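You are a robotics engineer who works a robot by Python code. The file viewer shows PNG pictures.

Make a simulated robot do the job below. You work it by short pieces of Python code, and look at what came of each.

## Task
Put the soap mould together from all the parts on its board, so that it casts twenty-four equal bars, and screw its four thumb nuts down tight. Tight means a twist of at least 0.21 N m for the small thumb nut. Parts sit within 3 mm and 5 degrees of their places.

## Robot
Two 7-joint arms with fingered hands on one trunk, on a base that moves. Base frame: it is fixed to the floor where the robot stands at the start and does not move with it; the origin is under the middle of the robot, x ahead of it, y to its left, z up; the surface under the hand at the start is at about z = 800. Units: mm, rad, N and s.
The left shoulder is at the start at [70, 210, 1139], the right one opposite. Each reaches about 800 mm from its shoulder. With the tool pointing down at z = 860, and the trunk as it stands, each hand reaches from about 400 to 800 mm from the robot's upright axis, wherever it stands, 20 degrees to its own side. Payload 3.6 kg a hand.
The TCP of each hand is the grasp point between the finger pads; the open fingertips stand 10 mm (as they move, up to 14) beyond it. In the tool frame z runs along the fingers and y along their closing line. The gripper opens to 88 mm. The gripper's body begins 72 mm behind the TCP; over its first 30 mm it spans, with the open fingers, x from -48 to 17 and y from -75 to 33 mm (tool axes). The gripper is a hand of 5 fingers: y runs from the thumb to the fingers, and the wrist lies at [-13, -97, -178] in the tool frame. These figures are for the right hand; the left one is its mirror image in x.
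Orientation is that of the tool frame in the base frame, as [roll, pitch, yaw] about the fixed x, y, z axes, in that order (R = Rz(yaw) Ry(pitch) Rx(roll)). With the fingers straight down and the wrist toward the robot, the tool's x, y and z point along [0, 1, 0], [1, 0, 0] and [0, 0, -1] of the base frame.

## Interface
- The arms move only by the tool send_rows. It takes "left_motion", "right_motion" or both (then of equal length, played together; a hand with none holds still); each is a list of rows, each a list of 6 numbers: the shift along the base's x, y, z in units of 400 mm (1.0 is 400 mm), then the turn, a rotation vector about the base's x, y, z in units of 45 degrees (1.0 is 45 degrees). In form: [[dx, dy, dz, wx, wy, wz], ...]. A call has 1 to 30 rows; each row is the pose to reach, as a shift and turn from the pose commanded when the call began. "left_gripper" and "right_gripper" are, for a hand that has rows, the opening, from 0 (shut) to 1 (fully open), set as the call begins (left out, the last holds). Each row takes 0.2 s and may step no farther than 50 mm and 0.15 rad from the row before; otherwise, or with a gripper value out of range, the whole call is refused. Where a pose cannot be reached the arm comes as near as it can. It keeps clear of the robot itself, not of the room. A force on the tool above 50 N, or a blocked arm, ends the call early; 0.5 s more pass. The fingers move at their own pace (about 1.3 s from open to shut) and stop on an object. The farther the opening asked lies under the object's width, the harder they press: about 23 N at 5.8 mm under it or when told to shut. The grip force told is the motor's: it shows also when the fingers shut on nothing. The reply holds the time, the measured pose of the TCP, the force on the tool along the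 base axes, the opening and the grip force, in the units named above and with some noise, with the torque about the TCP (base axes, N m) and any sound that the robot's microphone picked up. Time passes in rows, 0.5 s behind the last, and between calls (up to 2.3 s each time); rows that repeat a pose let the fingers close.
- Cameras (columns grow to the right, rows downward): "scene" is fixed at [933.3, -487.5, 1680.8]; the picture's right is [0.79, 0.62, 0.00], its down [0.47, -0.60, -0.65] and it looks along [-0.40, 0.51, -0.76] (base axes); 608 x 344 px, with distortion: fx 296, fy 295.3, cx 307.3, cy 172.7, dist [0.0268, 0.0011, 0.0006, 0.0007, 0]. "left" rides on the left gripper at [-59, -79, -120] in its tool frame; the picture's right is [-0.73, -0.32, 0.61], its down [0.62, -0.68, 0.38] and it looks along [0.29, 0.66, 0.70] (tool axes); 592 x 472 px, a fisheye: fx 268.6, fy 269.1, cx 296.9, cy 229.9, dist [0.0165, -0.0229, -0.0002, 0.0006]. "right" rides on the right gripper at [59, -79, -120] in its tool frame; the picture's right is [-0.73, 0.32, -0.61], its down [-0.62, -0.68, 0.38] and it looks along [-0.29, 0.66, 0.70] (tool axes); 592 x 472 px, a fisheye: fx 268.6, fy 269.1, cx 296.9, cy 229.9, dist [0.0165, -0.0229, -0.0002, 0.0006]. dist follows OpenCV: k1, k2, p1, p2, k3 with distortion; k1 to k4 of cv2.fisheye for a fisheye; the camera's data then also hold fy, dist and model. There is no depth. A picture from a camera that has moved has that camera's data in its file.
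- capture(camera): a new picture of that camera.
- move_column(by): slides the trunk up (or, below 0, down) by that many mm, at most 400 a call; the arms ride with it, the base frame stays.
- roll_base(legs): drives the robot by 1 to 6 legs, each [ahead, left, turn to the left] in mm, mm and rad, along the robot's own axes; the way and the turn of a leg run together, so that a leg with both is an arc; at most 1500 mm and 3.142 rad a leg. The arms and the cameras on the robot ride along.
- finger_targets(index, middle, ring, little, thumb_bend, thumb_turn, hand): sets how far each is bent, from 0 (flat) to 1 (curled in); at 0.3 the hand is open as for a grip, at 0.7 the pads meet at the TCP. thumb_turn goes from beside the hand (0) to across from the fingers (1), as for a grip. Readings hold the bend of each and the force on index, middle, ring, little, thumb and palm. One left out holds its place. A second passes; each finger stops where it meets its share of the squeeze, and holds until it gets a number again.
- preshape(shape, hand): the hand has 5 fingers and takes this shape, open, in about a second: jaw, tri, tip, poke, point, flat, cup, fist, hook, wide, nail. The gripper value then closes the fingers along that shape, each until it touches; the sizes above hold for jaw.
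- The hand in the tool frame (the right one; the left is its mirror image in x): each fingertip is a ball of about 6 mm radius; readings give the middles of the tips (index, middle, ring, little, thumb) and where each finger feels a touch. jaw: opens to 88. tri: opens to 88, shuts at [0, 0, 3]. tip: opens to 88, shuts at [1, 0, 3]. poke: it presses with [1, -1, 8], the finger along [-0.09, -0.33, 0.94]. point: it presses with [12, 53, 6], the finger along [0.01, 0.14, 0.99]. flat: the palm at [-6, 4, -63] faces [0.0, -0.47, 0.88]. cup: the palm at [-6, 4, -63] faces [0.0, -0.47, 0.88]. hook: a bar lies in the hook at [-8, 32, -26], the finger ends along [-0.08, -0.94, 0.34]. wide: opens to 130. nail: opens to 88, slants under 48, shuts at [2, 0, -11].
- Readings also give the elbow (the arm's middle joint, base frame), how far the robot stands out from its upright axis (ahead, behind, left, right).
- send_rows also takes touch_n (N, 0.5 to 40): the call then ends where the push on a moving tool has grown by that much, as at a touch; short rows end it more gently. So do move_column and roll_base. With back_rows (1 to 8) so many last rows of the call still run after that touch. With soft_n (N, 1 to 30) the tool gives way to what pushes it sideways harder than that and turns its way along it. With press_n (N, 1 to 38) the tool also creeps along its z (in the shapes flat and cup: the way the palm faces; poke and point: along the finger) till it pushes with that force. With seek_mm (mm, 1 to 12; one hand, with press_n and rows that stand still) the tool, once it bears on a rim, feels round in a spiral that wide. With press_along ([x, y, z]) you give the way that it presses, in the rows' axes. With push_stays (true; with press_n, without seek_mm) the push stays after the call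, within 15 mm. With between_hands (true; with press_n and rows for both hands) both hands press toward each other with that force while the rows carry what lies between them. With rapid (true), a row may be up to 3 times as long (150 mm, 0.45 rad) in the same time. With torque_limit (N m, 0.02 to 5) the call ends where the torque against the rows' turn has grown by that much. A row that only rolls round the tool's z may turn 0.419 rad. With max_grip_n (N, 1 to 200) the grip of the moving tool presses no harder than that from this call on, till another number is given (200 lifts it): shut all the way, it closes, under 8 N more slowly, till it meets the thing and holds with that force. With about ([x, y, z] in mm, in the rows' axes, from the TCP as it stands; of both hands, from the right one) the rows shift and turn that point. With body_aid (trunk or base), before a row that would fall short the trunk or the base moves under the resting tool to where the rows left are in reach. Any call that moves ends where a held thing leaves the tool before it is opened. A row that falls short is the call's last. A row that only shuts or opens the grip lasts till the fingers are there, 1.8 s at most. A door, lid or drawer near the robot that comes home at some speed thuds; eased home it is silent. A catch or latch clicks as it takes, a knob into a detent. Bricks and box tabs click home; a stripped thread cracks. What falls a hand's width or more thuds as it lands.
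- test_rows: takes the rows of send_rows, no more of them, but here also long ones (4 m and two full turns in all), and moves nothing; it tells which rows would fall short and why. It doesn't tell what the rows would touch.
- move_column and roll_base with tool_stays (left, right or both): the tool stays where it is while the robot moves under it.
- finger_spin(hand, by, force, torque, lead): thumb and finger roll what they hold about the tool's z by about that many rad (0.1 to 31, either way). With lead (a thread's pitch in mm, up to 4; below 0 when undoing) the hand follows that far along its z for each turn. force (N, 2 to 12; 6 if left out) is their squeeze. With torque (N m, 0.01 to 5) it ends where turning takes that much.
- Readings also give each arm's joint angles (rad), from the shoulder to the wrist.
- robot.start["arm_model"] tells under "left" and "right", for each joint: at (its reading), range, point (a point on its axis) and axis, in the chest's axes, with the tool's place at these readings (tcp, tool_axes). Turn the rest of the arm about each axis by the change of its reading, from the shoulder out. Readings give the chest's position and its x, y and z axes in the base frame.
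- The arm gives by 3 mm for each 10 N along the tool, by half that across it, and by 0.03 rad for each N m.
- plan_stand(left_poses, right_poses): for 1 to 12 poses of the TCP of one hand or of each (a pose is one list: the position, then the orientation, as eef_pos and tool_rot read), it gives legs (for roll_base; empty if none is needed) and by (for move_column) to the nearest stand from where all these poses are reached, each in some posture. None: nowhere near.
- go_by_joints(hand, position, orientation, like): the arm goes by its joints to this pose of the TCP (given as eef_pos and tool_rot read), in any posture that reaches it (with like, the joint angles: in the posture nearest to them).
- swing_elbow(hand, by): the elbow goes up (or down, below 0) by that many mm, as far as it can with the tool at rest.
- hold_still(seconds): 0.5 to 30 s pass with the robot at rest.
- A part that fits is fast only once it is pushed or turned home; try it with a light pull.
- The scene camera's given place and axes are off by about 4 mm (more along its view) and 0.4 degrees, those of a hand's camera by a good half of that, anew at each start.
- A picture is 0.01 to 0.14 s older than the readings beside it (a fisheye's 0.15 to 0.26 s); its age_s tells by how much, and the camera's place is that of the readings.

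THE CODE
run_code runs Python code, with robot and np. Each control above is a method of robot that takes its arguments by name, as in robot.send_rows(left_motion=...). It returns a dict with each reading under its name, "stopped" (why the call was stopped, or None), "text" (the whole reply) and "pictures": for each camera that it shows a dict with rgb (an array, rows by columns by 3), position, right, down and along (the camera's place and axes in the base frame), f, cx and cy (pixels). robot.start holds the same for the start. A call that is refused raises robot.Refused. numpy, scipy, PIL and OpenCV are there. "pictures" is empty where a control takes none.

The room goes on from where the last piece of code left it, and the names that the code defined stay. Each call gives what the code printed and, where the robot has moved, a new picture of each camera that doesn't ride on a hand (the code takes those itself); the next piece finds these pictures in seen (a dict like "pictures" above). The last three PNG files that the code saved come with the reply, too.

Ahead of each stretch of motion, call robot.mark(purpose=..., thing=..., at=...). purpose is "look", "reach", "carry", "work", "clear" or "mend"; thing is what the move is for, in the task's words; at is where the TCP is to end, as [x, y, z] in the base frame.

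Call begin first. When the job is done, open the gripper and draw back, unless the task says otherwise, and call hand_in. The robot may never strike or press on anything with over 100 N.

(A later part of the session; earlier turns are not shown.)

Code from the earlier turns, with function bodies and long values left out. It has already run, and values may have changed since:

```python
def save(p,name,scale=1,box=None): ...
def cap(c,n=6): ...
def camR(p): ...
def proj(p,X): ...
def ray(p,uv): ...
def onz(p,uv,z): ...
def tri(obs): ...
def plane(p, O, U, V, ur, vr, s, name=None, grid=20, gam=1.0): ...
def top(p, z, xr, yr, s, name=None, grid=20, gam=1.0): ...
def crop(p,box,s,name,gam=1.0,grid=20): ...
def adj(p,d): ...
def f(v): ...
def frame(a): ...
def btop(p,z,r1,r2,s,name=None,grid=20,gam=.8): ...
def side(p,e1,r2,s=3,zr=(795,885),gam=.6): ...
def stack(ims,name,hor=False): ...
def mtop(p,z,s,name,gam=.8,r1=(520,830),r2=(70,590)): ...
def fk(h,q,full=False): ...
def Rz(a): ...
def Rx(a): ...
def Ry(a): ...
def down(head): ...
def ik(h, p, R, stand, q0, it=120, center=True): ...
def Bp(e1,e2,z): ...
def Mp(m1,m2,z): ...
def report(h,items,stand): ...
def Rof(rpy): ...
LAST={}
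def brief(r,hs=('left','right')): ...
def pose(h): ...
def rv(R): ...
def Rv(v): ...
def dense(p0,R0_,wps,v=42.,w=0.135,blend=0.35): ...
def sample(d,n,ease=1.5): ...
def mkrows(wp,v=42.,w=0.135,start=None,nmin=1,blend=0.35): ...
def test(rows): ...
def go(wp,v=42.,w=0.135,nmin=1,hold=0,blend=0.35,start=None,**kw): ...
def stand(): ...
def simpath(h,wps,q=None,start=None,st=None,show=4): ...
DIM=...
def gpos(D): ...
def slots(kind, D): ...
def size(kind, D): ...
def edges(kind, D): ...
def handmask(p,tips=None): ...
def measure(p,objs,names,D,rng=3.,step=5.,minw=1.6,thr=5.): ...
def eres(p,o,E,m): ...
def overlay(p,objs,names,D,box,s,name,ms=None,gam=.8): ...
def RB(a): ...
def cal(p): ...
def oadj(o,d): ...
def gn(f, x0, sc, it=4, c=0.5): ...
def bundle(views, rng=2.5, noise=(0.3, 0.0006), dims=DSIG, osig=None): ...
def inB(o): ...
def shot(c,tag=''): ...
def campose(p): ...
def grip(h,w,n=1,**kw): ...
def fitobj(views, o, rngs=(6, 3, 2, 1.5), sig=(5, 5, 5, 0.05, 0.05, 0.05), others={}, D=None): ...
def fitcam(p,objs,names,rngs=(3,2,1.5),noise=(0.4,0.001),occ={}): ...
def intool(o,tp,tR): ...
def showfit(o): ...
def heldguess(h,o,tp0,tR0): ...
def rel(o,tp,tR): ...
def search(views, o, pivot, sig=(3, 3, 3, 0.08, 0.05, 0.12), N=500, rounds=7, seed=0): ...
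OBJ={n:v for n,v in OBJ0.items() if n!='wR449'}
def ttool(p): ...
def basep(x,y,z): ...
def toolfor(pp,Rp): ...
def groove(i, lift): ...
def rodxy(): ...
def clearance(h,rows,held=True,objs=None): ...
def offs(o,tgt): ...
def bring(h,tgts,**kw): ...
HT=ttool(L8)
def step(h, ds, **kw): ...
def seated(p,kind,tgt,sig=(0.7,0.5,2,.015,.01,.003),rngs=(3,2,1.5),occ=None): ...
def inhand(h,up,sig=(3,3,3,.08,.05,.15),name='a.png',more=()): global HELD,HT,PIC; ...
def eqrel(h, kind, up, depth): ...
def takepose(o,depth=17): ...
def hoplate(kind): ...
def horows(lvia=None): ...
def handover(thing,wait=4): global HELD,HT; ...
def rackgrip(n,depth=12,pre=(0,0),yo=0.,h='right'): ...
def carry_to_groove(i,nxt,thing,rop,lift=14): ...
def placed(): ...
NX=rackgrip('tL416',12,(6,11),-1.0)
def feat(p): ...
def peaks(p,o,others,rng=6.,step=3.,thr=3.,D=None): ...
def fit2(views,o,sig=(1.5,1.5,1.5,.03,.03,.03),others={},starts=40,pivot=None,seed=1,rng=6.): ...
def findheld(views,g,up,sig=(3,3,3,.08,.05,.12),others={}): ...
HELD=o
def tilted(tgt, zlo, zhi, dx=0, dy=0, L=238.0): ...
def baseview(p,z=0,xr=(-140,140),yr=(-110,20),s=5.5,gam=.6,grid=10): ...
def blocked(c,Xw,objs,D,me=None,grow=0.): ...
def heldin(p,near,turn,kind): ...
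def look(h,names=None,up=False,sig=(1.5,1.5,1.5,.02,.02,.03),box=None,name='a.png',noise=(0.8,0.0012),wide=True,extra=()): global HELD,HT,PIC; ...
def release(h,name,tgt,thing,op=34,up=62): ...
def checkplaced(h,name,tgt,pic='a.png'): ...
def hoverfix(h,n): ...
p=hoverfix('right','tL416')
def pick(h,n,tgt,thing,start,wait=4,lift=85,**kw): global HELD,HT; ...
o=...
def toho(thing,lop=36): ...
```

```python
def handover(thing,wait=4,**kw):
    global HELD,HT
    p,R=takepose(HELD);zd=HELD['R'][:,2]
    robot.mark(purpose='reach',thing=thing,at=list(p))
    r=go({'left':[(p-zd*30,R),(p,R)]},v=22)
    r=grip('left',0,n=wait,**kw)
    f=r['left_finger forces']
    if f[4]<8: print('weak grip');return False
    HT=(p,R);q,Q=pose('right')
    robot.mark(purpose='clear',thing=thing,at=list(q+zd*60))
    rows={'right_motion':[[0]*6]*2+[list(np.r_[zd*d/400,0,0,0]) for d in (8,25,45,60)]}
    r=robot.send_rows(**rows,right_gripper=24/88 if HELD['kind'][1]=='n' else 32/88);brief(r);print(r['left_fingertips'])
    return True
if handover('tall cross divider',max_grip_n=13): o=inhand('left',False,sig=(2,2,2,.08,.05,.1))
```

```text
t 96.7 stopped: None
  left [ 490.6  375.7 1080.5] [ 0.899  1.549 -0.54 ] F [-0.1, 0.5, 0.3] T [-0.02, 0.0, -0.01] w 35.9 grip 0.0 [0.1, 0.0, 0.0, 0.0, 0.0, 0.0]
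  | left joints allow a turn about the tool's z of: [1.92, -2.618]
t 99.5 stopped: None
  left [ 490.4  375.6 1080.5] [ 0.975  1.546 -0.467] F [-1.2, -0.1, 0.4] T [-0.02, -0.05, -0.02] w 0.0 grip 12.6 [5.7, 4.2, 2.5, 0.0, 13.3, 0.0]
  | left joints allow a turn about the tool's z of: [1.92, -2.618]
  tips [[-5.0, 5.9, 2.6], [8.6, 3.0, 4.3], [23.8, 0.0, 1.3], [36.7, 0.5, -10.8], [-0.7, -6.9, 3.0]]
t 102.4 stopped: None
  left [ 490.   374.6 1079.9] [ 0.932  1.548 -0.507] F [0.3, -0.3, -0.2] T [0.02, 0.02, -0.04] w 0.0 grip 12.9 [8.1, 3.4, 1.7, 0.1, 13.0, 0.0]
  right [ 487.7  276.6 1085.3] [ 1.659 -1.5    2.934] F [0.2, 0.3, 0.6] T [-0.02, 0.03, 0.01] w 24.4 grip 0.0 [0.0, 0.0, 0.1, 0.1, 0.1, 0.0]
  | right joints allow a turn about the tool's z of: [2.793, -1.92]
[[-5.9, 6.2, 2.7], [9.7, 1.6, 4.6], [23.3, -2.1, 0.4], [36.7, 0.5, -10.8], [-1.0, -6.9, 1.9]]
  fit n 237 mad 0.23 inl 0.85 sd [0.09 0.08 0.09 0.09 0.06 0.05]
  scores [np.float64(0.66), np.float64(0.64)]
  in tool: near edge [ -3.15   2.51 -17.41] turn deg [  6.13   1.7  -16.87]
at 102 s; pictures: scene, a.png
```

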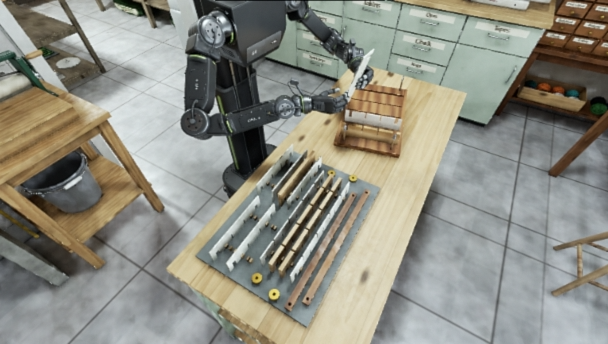

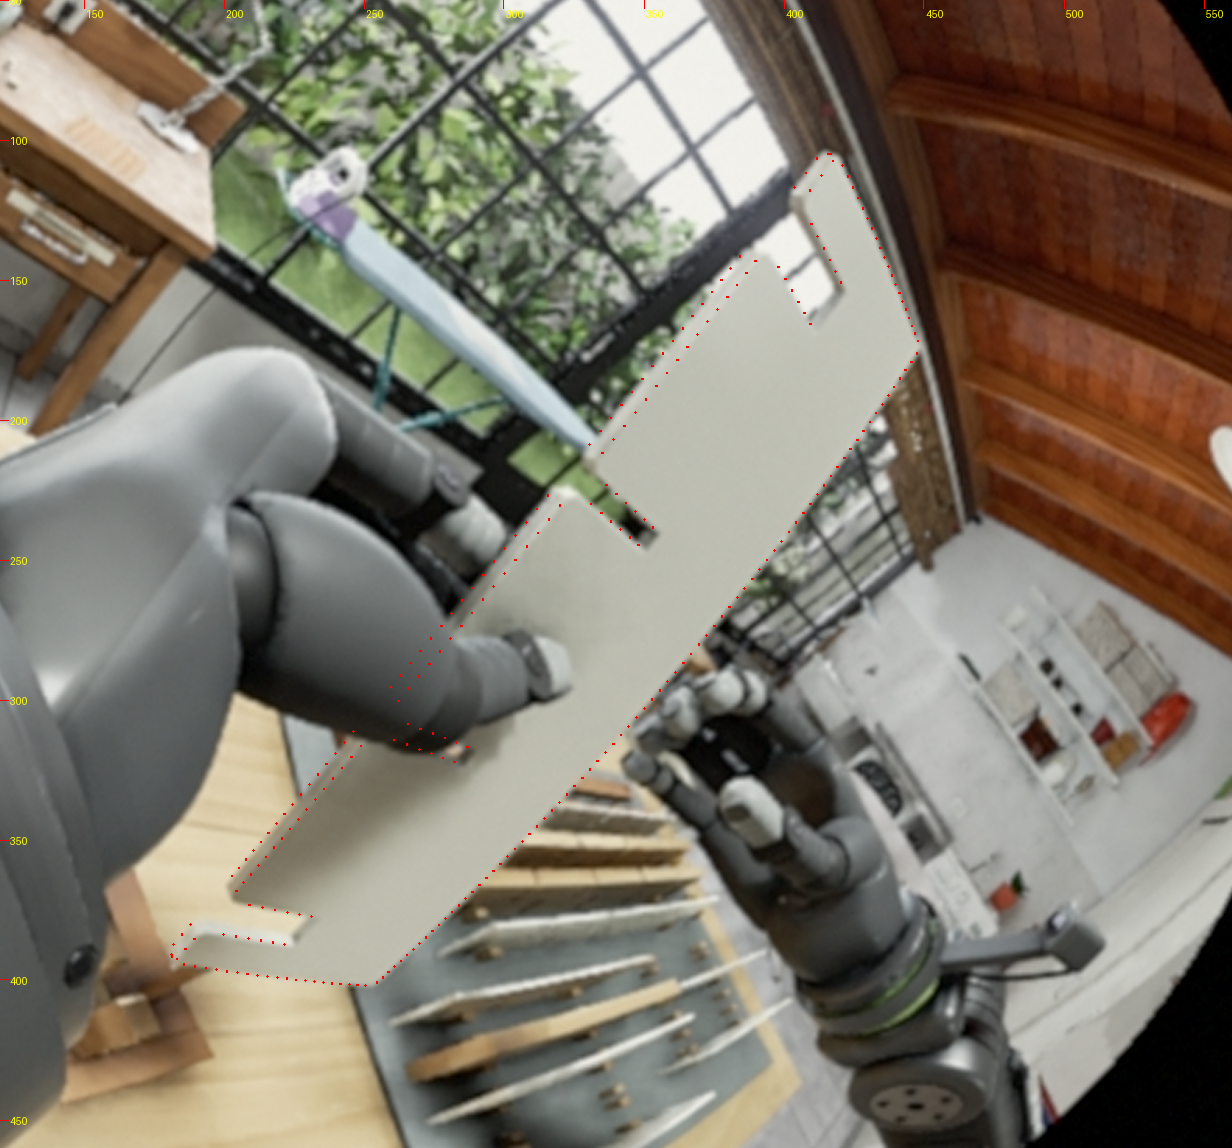

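```python
def carry_to_groove(i,nxt,thing,rop,zlo=9,zhi=16):
    pa,Ra_=toolfor(*groove(i,105));pb,Rb_=toolfor(*tilted(groove(i,0),zlo,zhi,-1.0));q,Q=pose('left')
    wp={'left':[(pa,Ra_),(pb,Rb_)]}
    if nxt is not None:
        pg,Rg=nxt;p,R=pose('right');m=(p+pg)/2;m[2]=1035
        wp['right']=[(m,Rv(rv(Rg@R.T)*0.55)@R),(pg+[0,0,90],Rg),(pg+[0,0,30],Rg)]
    rows=mkrows(wp,v=40,w=0.125);t=robot.test_rows(**rows)['text'];print(t.split('\n')[0]);c=clearance('left',rows)
    if min(c[:-3])>12 and 'every row is in reach' in t:
        robot.mark(purpose='carry',thing=thing,at=list(pb))
        kw={'right_gripper':rop/88} if nxt is not None else {}
        for k in rows: rows[k]+=[rows[k][-1]]*2
        r=robot.send_rows(**rows,**kw);brief(r);print(r['left_fingertips'],r['left_joint angles']);return True
NX=rackgrip('wL481',11,(-3,8),1.0)
if carry_to_groove(2,NX,'tall cross divider',20):
    o=look('left',sig=(2,2,2,.05,.05,.06));offs(o,groove(2,0))
```

```text
every row is in reach
clearance [60, 54, 59, 57, 59, 45, 35, 31, 32, 38, 46, 54, 63, 71, 78, 85, 86, 51, 19, 9]
t 107.2 stopped: None
  left [504.7 562.3 884.2] [3.026 0.04  0.088] F [-1.2, -0.5, -0.7] T [0.0, 0.0, 0.01] w 0.0 grip 13.2 [7.4, 3.8, 1.3, 0.1, 12.6, 0.0]
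  right [481.5  41.8 894.3] [-3.085 -0.008  1.856] F [0.1, 0.3, -0.5] T [-0.02, 0.01, 0.01] w 19.4 grip 0.0 [0.0, 0.0, 0.1, 0.1, 0.0, 0.0]
  | left joints allow a turn about the tool's z of: [0.349, -3.491]
  | right joints allow a turn about the tool's z of: [2.094, -0.175]
[[-5.9, 6.2, 2.7], [9.7, 1.6, 4.6], [23.1, 0.2, 0.0], [36.7, 0.5, -10.8], [-0.5, -7.0, 2.2]] [0.967, 0.838, -1.086, 1.208, 1.96, -1.241, -1.349]
  fit n 237 mad 0.17 inl 0.87 sd [0.1  0.08 0.1  0.09 0.07 0.06]
  scores [np.float64(0.77), np.float64(0.76)]
cam [ 1.47  0.41 -0.36 -0.06  0.03  0.01] sd [0.26 0.22 0.12 0.05 0.06 0.04] n 345 mad 0.17
  fit n 237 mad 0.19 inl 0.88 sd [0.1  0.08 0.1  0.09 0.07 0.06]
  in tool: near edge [ -3.     2.32 -16.51] turn deg [  4.71   2.05 -15.62]
    bottom end - [ 0.63  4.33 12.2 ]
    bottom mid   [0.56 1.39 9.37]
    bottom end + [ 0.49 -1.56  6.54]
    top mid      [2.2  3.07 9.33]
    turn (base axes, deg) [-1.46  1.38 -1.4 ]
at 107 s; pictures: scene, a.png
```

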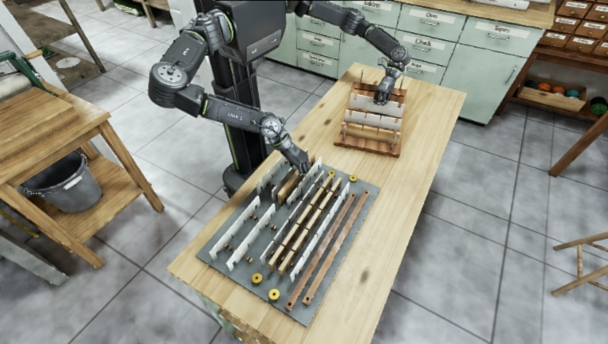

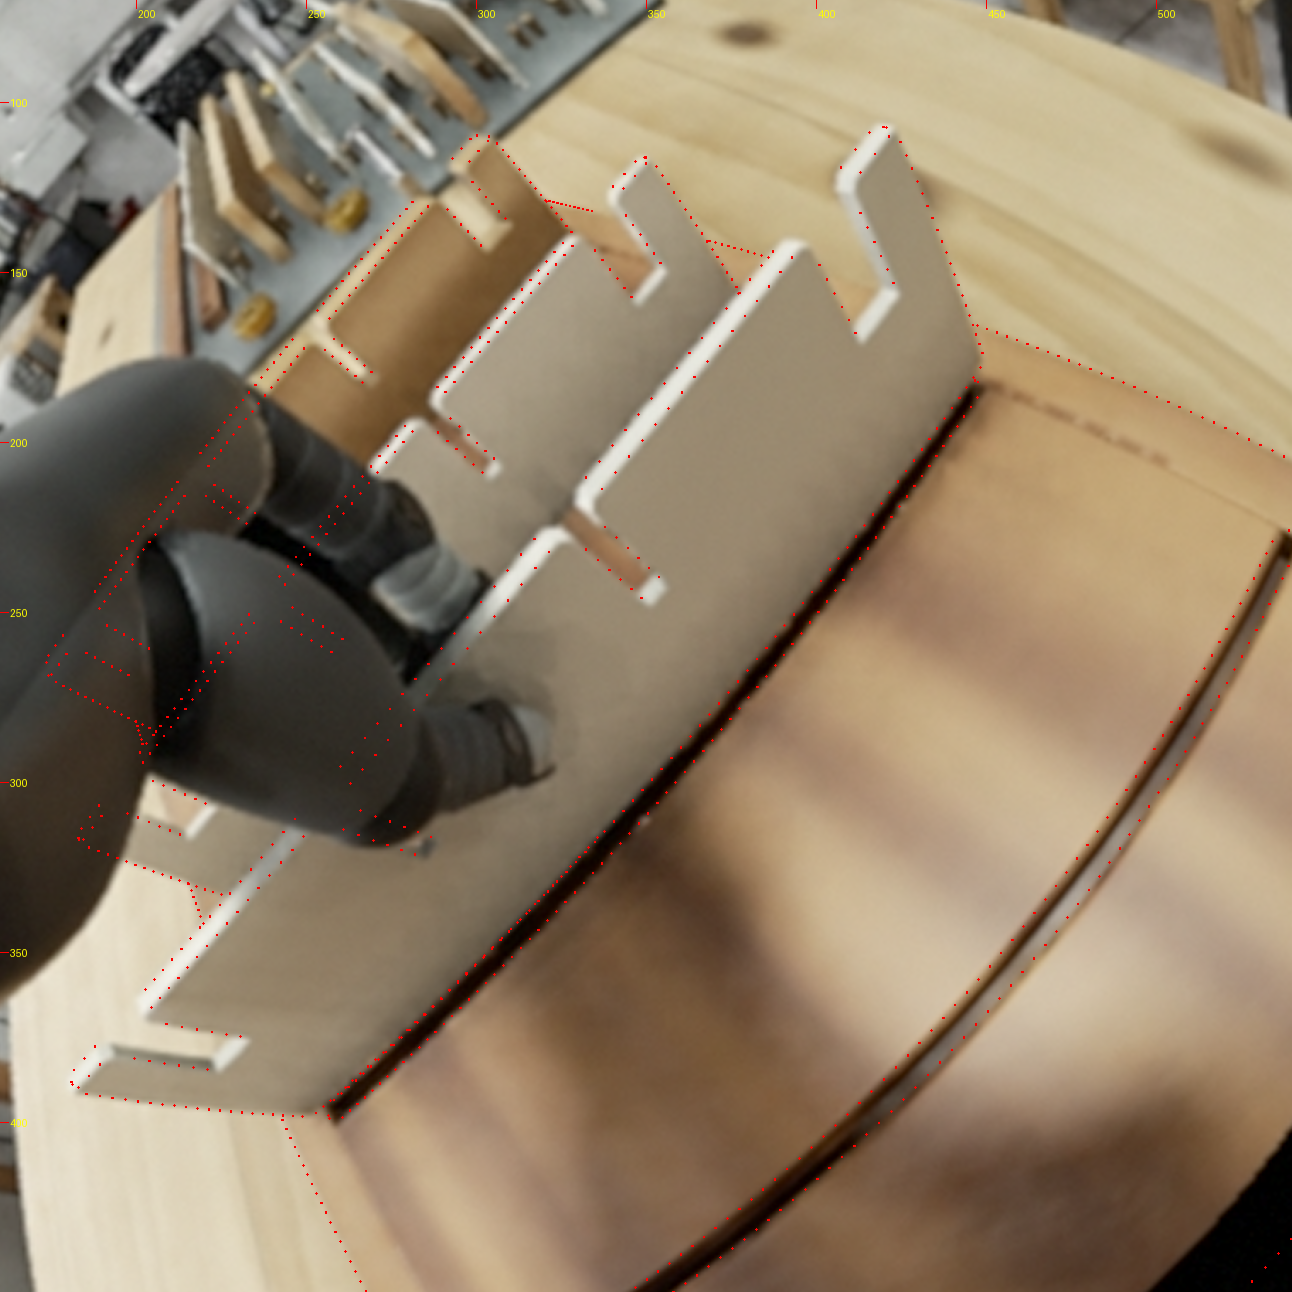

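```python
r=bring('left',[tilted(groove(2,0),3,10,-1.0)],v=3,w=0.012,hold=2)
o=look('left',wide=False);offs(o,groove(2,0))
```

```text
t 108.7 stopped: None
  left [503.3 558.7 882. ] [3.045 0.056 0.111] F [0.3, 0.1, 0.0] T [-0.02, -0.02, -0.01] w 0.0 grip 12.6 [7.3, 3.8, 1.3, 0.1, 12.5, 0.0]
  | left joints allow a turn about the tool's z of: [0.349, -3.491]
cam [ 0.56  0.79  0.63 -0.03  0.04  0.12] sd [0.26 0.21 0.11 0.05 0.06 0.04] n 333 mad 0.17
  fit n 236 mad 0.13 inl 0.85 sd [0.1  0.08 0.1  0.09 0.07 0.06]
  in tool: near edge [ -2.98   2.35 -16.6 ] turn deg [  4.71   2.15 -14.5 ]
    bottom end - [-2.39  1.89 10.98]
    bottom mid   [-2.47 -0.48  7.42]
    bottom end + [-2.54 -2.84  3.86]
    top mid      [-0.45 -0.25  7.39]
    turn (base axes, deg) [-0.21  1.72 -1.13]
at 109 s; pictures: scene, a.png
```

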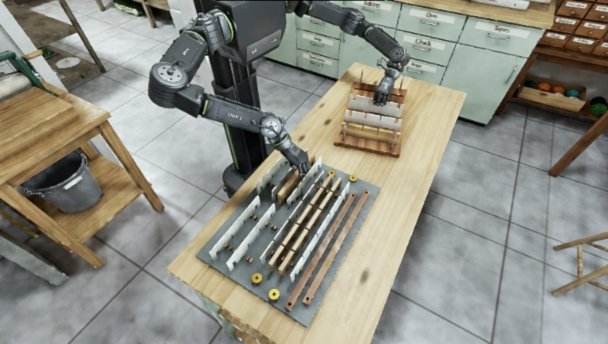

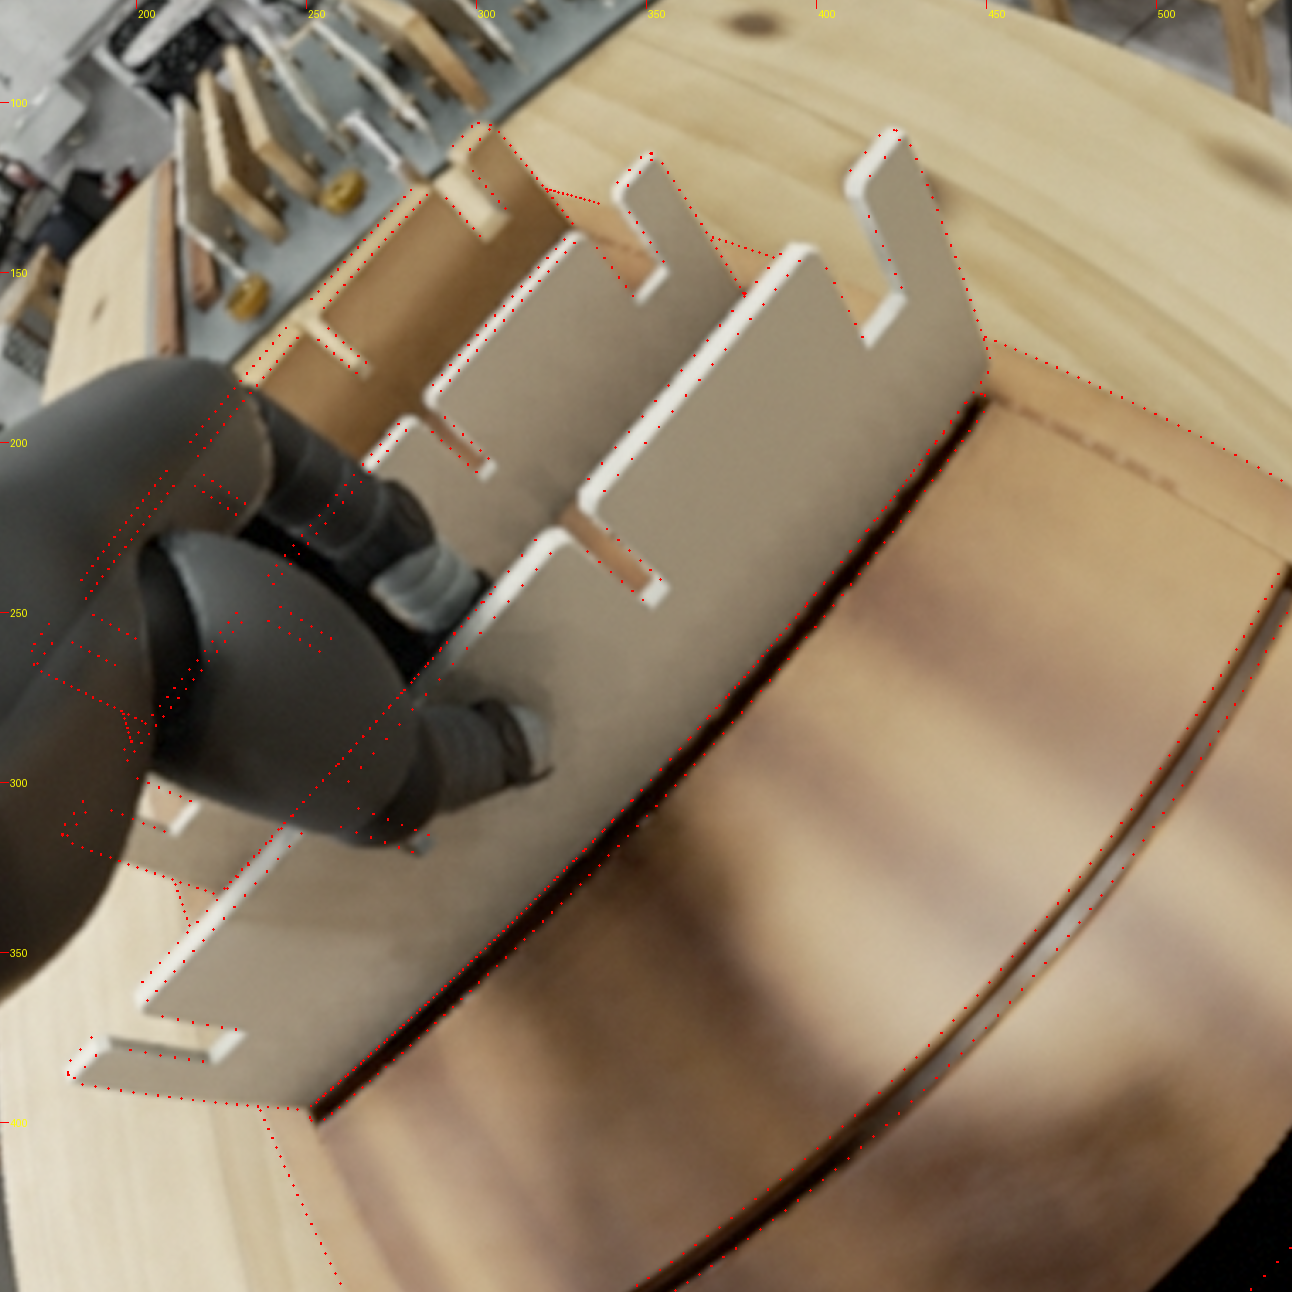

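```python
r=bring('left',[tilted(groove(2,0),1.8,8.8,-1.2)],v=2,w=0.008,hold=2)
o=look('left',wide=False);offs(o,groove(2,0));print(LAST['left_fingertips'])
```

```text
t 110.2 stopped: None
  left [505.3 559.3 880.4] [3.048 0.054 0.135] F [0.2, -0.2, 0.6] T [0.02, -0.02, 0.05] w 0.0 grip 12.5 [7.2, 4.4, 1.3, 0.0, 12.9, 0.0]
  | left joints allow a turn about the tool's z of: [0.349, -3.491]
cam [ 0.13  1.2  -0.42 -0.06 -0.01  0.07] sd [0.26 0.21 0.11 0.05 0.06 0.04] n 349 mad 0.17
  fit n 236 mad 0.14 inl 0.86 sd [0.1  0.09 0.1  0.09 0.07 0.05]
  in tool: near edge [ -3.41   2.18 -16.78] turn deg [  4.27   2.57 -14.48]
    bottom end - [-0.2  -1.51  8.13]
    bottom mid   [-0.23 -1.31  5.69]
    bottom end + [-0.25 -1.12  3.26]
    top mid      [ 1.14 -0.83  5.68]
    turn (base axes, deg) [-0.41  1.17  0.1 ]
[[-5.9, 6.2, 2.7], [8.9, 2.2, 3.5], [23.8, -1.4, -0.2], [36.7, 0.5, -10.8], [-0.5, -7.0, 2.2]]
at 110 s; pictures: scene, a.png
```

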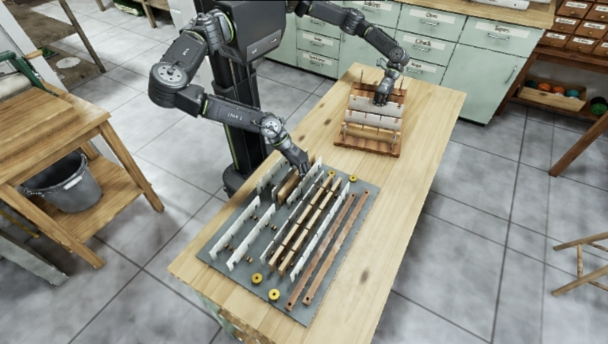

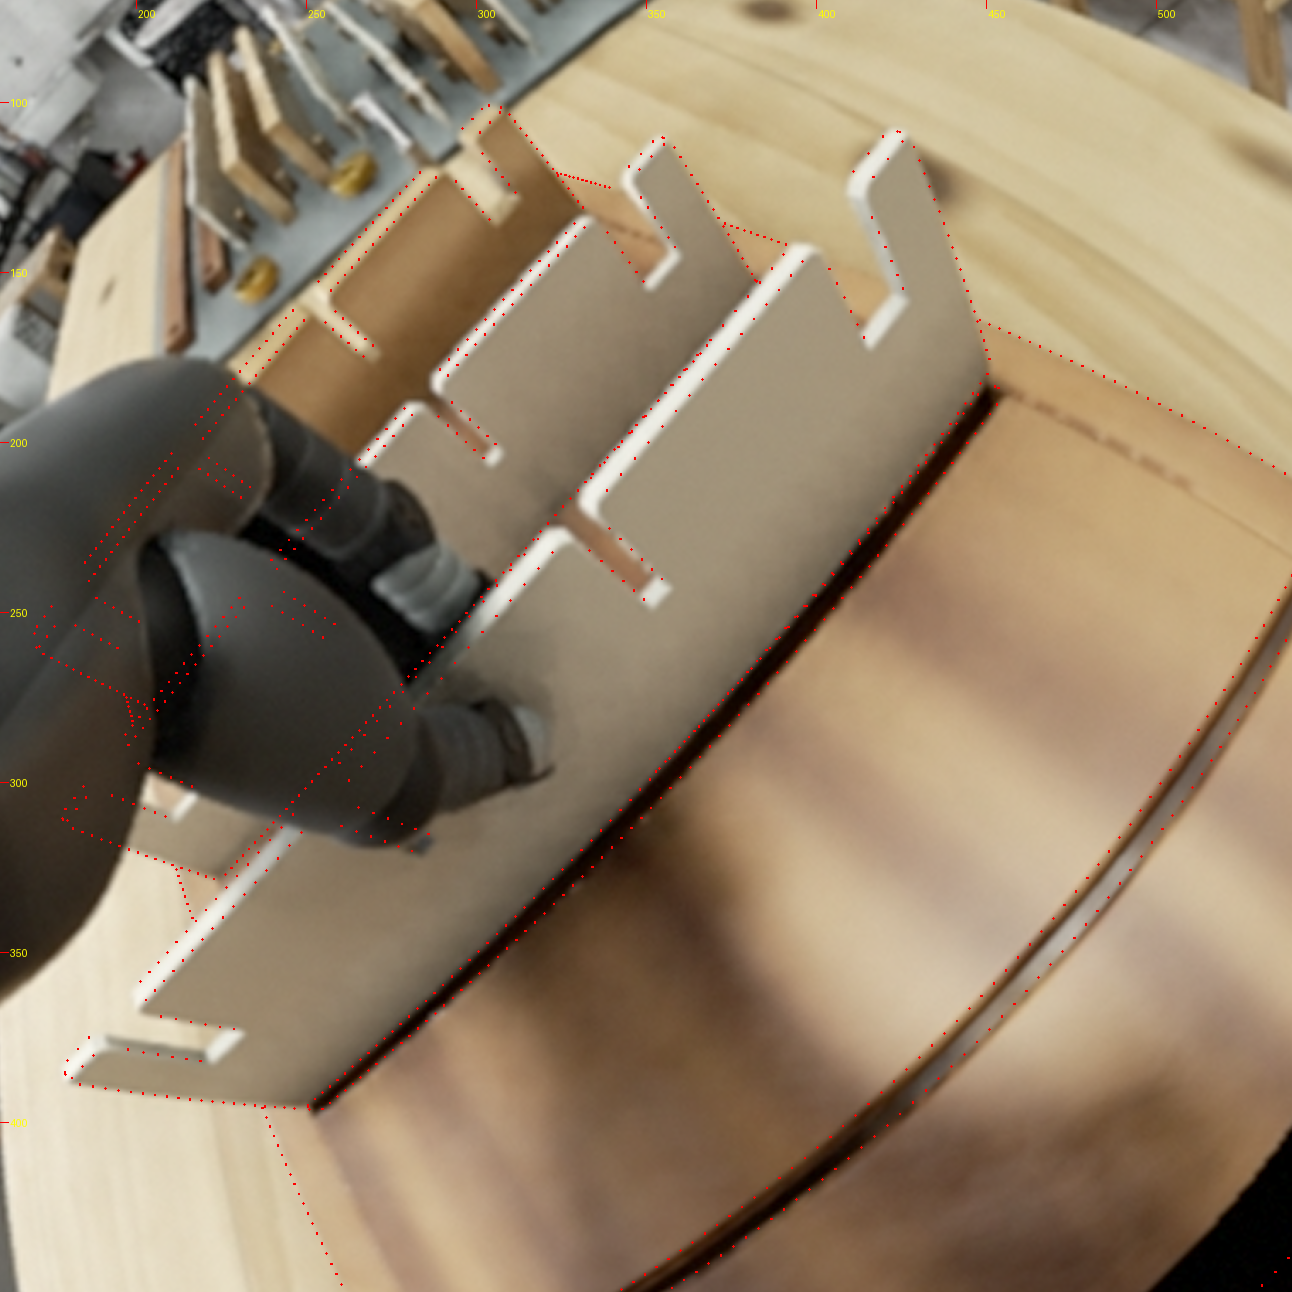

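```python
r=step('left',[(0,.7,-.7),(0,1.1,-1.8),(0,1.2,-3),(0,1.3,-4.2),(0,1.4,-5.4),(0,1.4,-6),(0,1.4,-6),(0,1.4,-6)])
o=look('left',wide=False);offs(o,groove(2,0));print(LAST['left_fingertips'])
```

```text
t 111.9 stopped: None
  left [503.5 561.5 875.4] [3.048 0.054 0.133] F [-0.1, -0.6, 0.2] T [0.03, -0.03, -0.02] w 0.0 grip 13.1 [6.9, 3.9, 1.1, 0.0, 11.8, 0.1]
  | left joints allow a turn about the tool's z of: [0.349, -3.491]
   F in mould axes [-0.32 -0.52  0.2 ] [ 0.02 -0.04 -0.02]
cam [ 0.65  1.05  1.6  -0.08  0.01  0.04] sd [0.26 0.21 0.11 0.05 0.06 0.04] n 314 mad 0.16
  fit n 242 mad 0.16 inl 0.89 sd [0.09 0.08 0.1  0.09 0.06 0.05]
  in tool: near edge [ -3.25   2.37 -16.96] turn deg [  3.43   3.93 -17.44]
    bottom end - [ 0.25 -6.93  0.91]
    bottom mid   [ 0.08 -0.58  0.68]
    bottom end + [-0.09  5.76  0.46]
    top mid      [0.12 0.98 0.66]
    turn (base axes, deg) [-1.34  0.07  3.05]
[[-3.2, 6.4, 2.6], [8.9, 2.2, 3.5], [23.3, -1.5, -0.8], [36.7, 0.5, -10.8], [-0.5, -7.0, 2.2]]
at 112 s; pictures: scene, a.png
```

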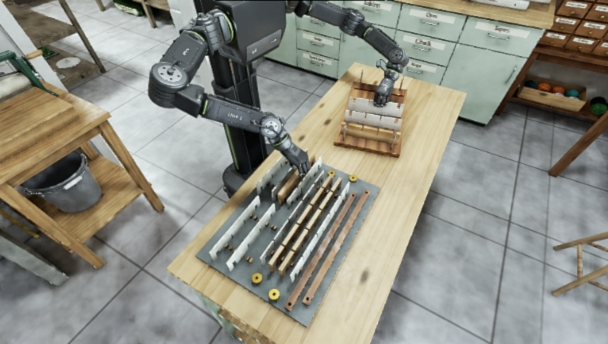

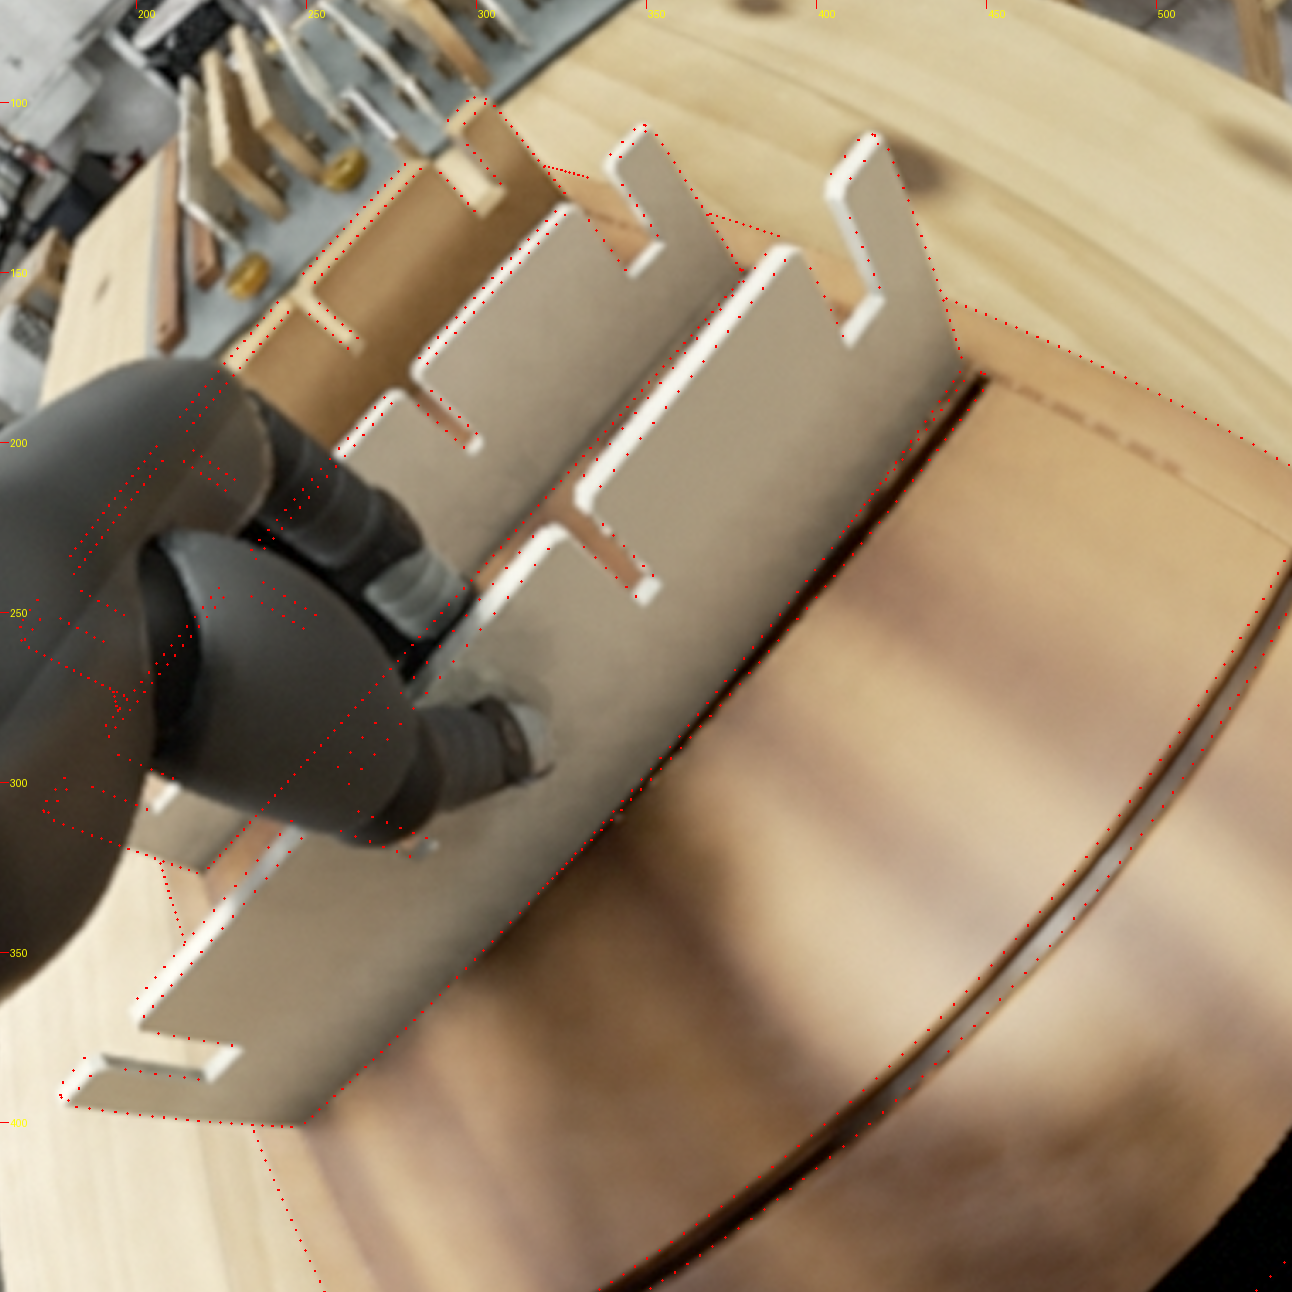

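```python
robot.mark(purpose='mend',thing='tall cross divider',at=list(pose('left')[0]))
print(LAST['left_bend'])
r=robot.finger_targets(hand='left',ring=0.63,little=0.6);brief(r,['left']);print(r['left_fingertips'],r['left_bend'],r['left_shape'])
o=look('left');offs(o,groove(2,0))
```

```text
[0.7, 0.71, 0.72, 0.72, 0.69, 1.0]
t 112.8 stopped: None
  left [503.6 561.5 875.4] [3.048 0.054 0.135] F [-0.4, 0.6, 0.3] T [0.02, 0.02, 0.0] w 0.0 grip 11.3 [7.2, 4.3, 0.0, 0.0, 11.5, 0.1]
[[-3.2, 6.4, 2.6], [10.5, 3.3, 2.4], [23.6, 11.4, 3.5], [37.0, 7.7, -11.6], [-0.5, -7.0, 2.2]] [0.7, 0.71, 0.63, 0.7, 0.7, 1.0] fingers
  fit n 239 mad 0.13 inl 0.93 sd [0.1  0.08 0.1  0.09 0.06 0.05]
  scores [np.float64(0.81), np.float64(0.8)]
cam [ 0.58  1.06  1.52 -0.1   0.02  0.05] sd [0.26 0.21 0.11 0.05 0.06 0.04] n 336 mad 0.19
  fit n 239 mad 0.14 inl 0.93 sd [0.1  0.08 0.1  0.09 0.06 0.05]
  in tool: near edge [ -2.84   2.71 -17.02] turn deg [  3.93   3.54 -13.94]
    bottom end - [0.16 0.46 1.33]
    bottom mid   [ 0.16 -0.5   0.78]
    bottom end + [ 0.15 -1.47  0.24]
    top mid      [0.47 0.55 0.77]
    turn (base axes, deg) [-0.9   0.27 -0.46]
at 113 s; pictures: scene, a.png
```

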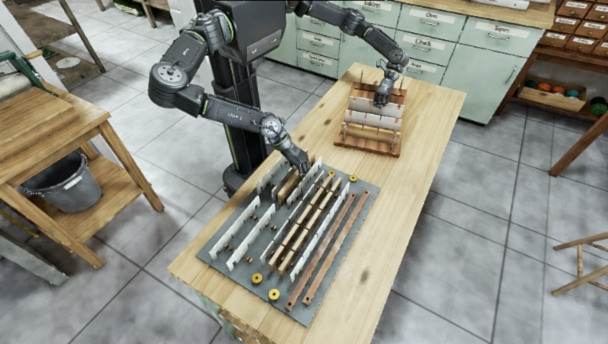

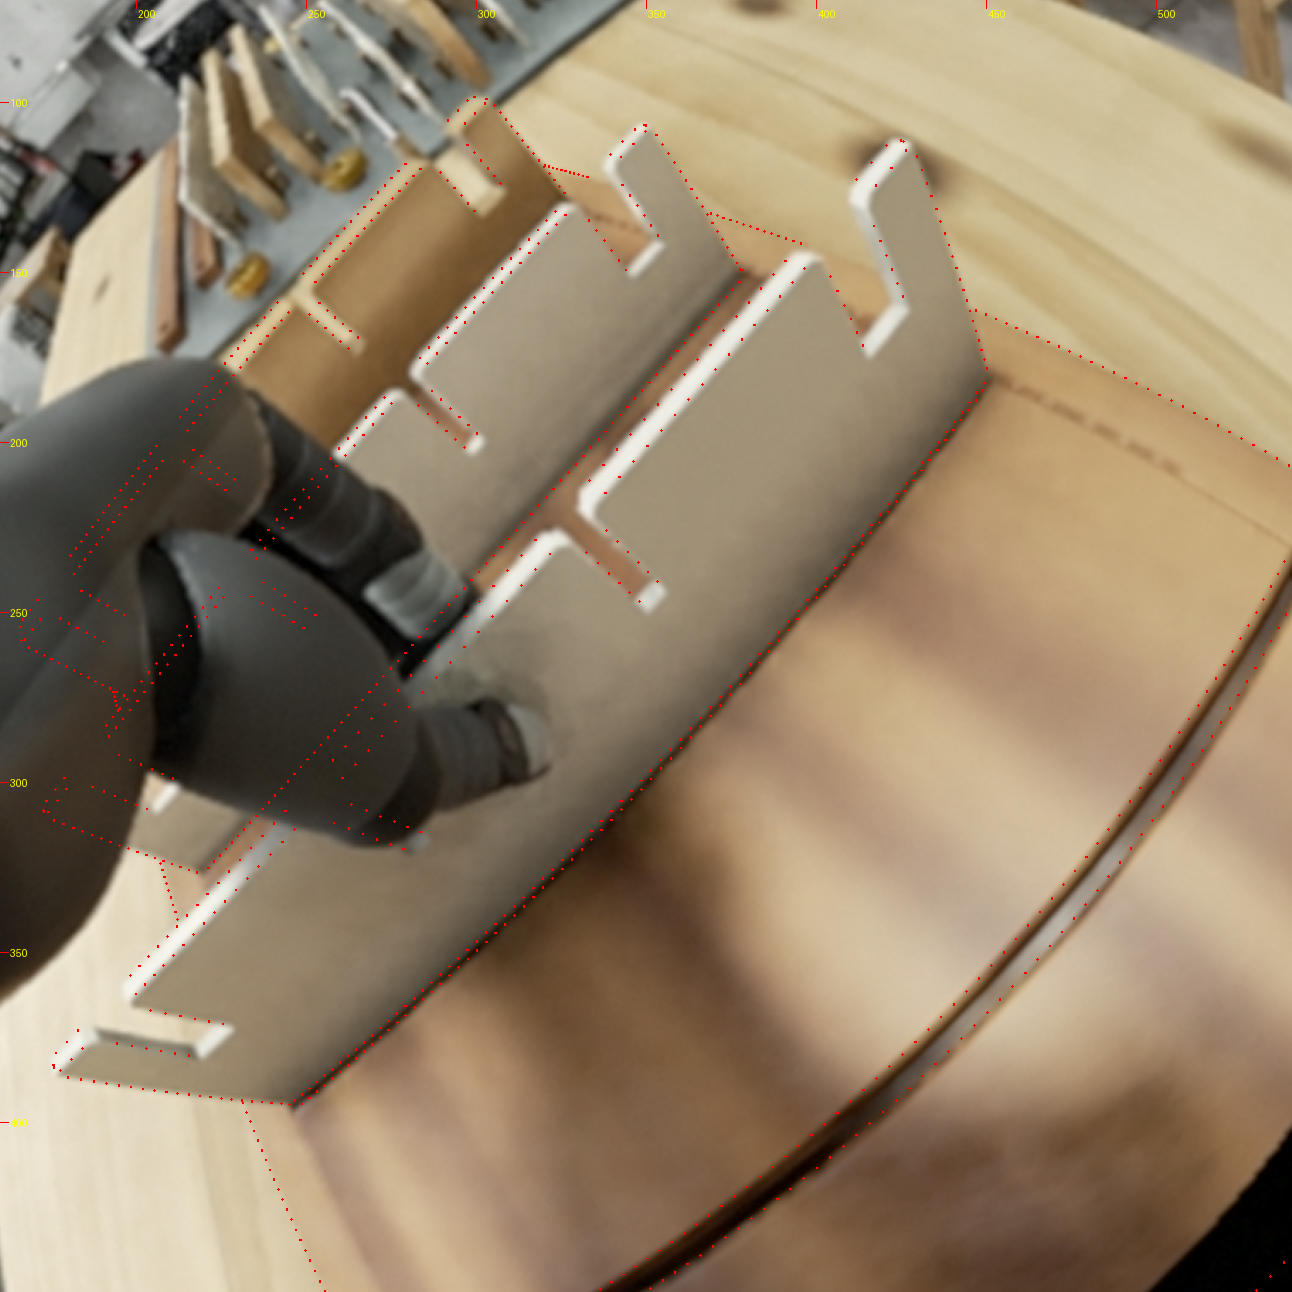

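```python
r=step('left',[(0,0,1.5,0,.3),(0,0,3,0,.6),(0,0,4.5,0,.8),(0,0,4.5,0,.8),(0,0,4.5,0,.8),(0,0,4.5,0,.8)])
o=look('left');offs(o,groove(2,0));print(LAST['left_fingertips'])
```

```text
t 114.1 stopped: None
  left [504.  560.5 879. ] [3.045 0.063 0.134] F [0.9, -0.4, -0.8] T [0.02, 0.05, -0.01] w 0.0 grip 12.2 [7.1, 4.4, 0.0, 0.1, 11.7, 0.0]
  | left joints allow a turn about the tool's z of: [0.349, -3.491]
   F in mould axes [ 0.68 -0.71 -0.8 ] [ 0.04  0.04 -0.01]
  fit n 235 mad 0.13 inl 0.95 sd [0.1  0.08 0.1  0.09 0.07 0.05]
  scores [np.float64(0.81), np.float64(0.81)]
cam [ 0.73 -0.57  0.27 -0.02  0.02  0.05] sd [0.26 0.21 0.11 0.05 0.06 0.04] n 335 mad 0.17
  fit n 237 mad 0.12 inl 0.95 sd [0.1  0.08 0.1  0.09 0.07 0.05]
  in tool: near edge [ -2.55   2.98 -16.8 ] turn deg [  4.69   3.14 -13.54]
    bottom end - [0.07 1.48 6.48]
    bottom mid   [ 0.04 -0.3   4.18]
    bottom end + [ 0.   -2.08  1.89]
    top mid      [ 1.33 -0.01  4.17]
    turn (base axes, deg) [-0.26  1.11 -0.85]
[[-3.2, 6.4, 2.6], [10.5, 3.3, 2.4], [23.6, 11.4, 3.5], [37.3, 9.2, -11.3], [-0.5, -7.0, 2.2]]
at 114 s; pictures: scene, a.png
```

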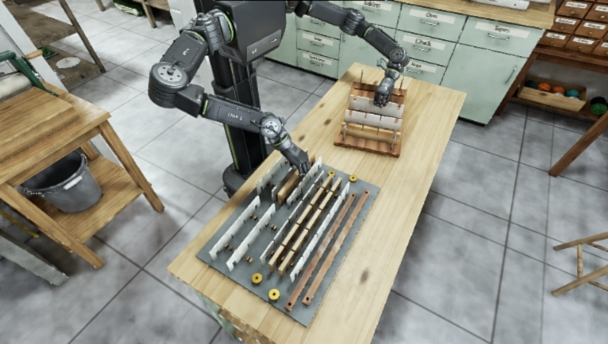

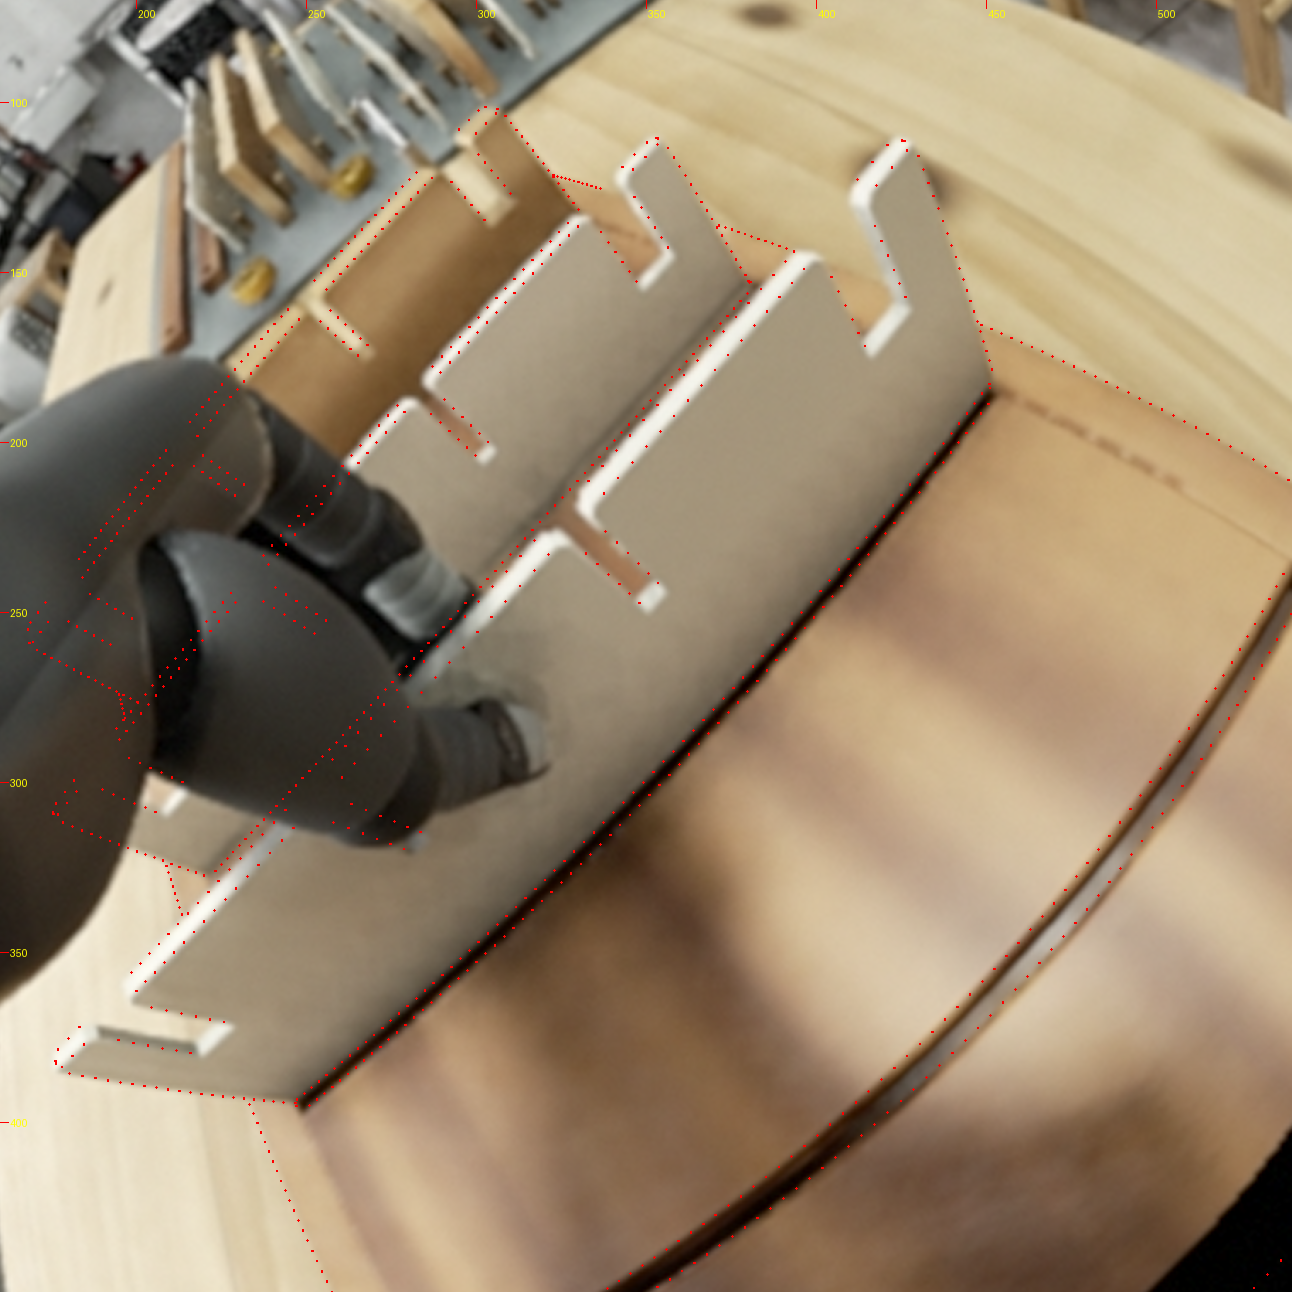

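```python
r=bring('left',[tilted(groove(2,0),1.8,7.5,-0.8)],v=1.5,w=0.006,hold=2)
o=look('left',wide=False);offs(o,groove(2,0));print(LAST['left_fingertips'])
```

```text
t 115.6 stopped: None
  left [503.6 562.  879.4] [3.049 0.077 0.152] F [0.0, 0.5, 0.9] T [0.0, 0.0, 0.03] w 0.0 grip 12.2 [7.2, 4.4, 0.0, 0.0, 11.7, 0.0]
  | left joints allow a turn about the tool's z of: [0.349, -3.316]
cam [-1.14  0.89  0.45 -0.06 -0.04  0.05] sd [0.27 0.22 0.11 0.05 0.06 0.04] n 307 mad 0.19
  fit n 238 mad 0.22 inl 0.89 sd [0.1  0.09 0.1  0.09 0.07 0.05]
  in tool: near edge [ -2.51   2.9  -16.89] turn deg [  4.56   3.15 -13.47]
    bottom end - [-0.95  0.35  8.26]
    bottom mid   [-1.01  0.48  4.54]
    bottom end + [-1.07  0.61  0.82]
    top mid      [1.09 0.51 4.51]
    turn (base axes, deg) [-0.02  1.79  0.06]
[[-3.2, 6.4, 2.6], [10.5, 3.3, 2.4], [23.6, 11.4, 3.5], [37.3, 9.2, -11.3], [-0.5, -7.0, 2.2]]
at 116 s; pictures: scene, a.png
```

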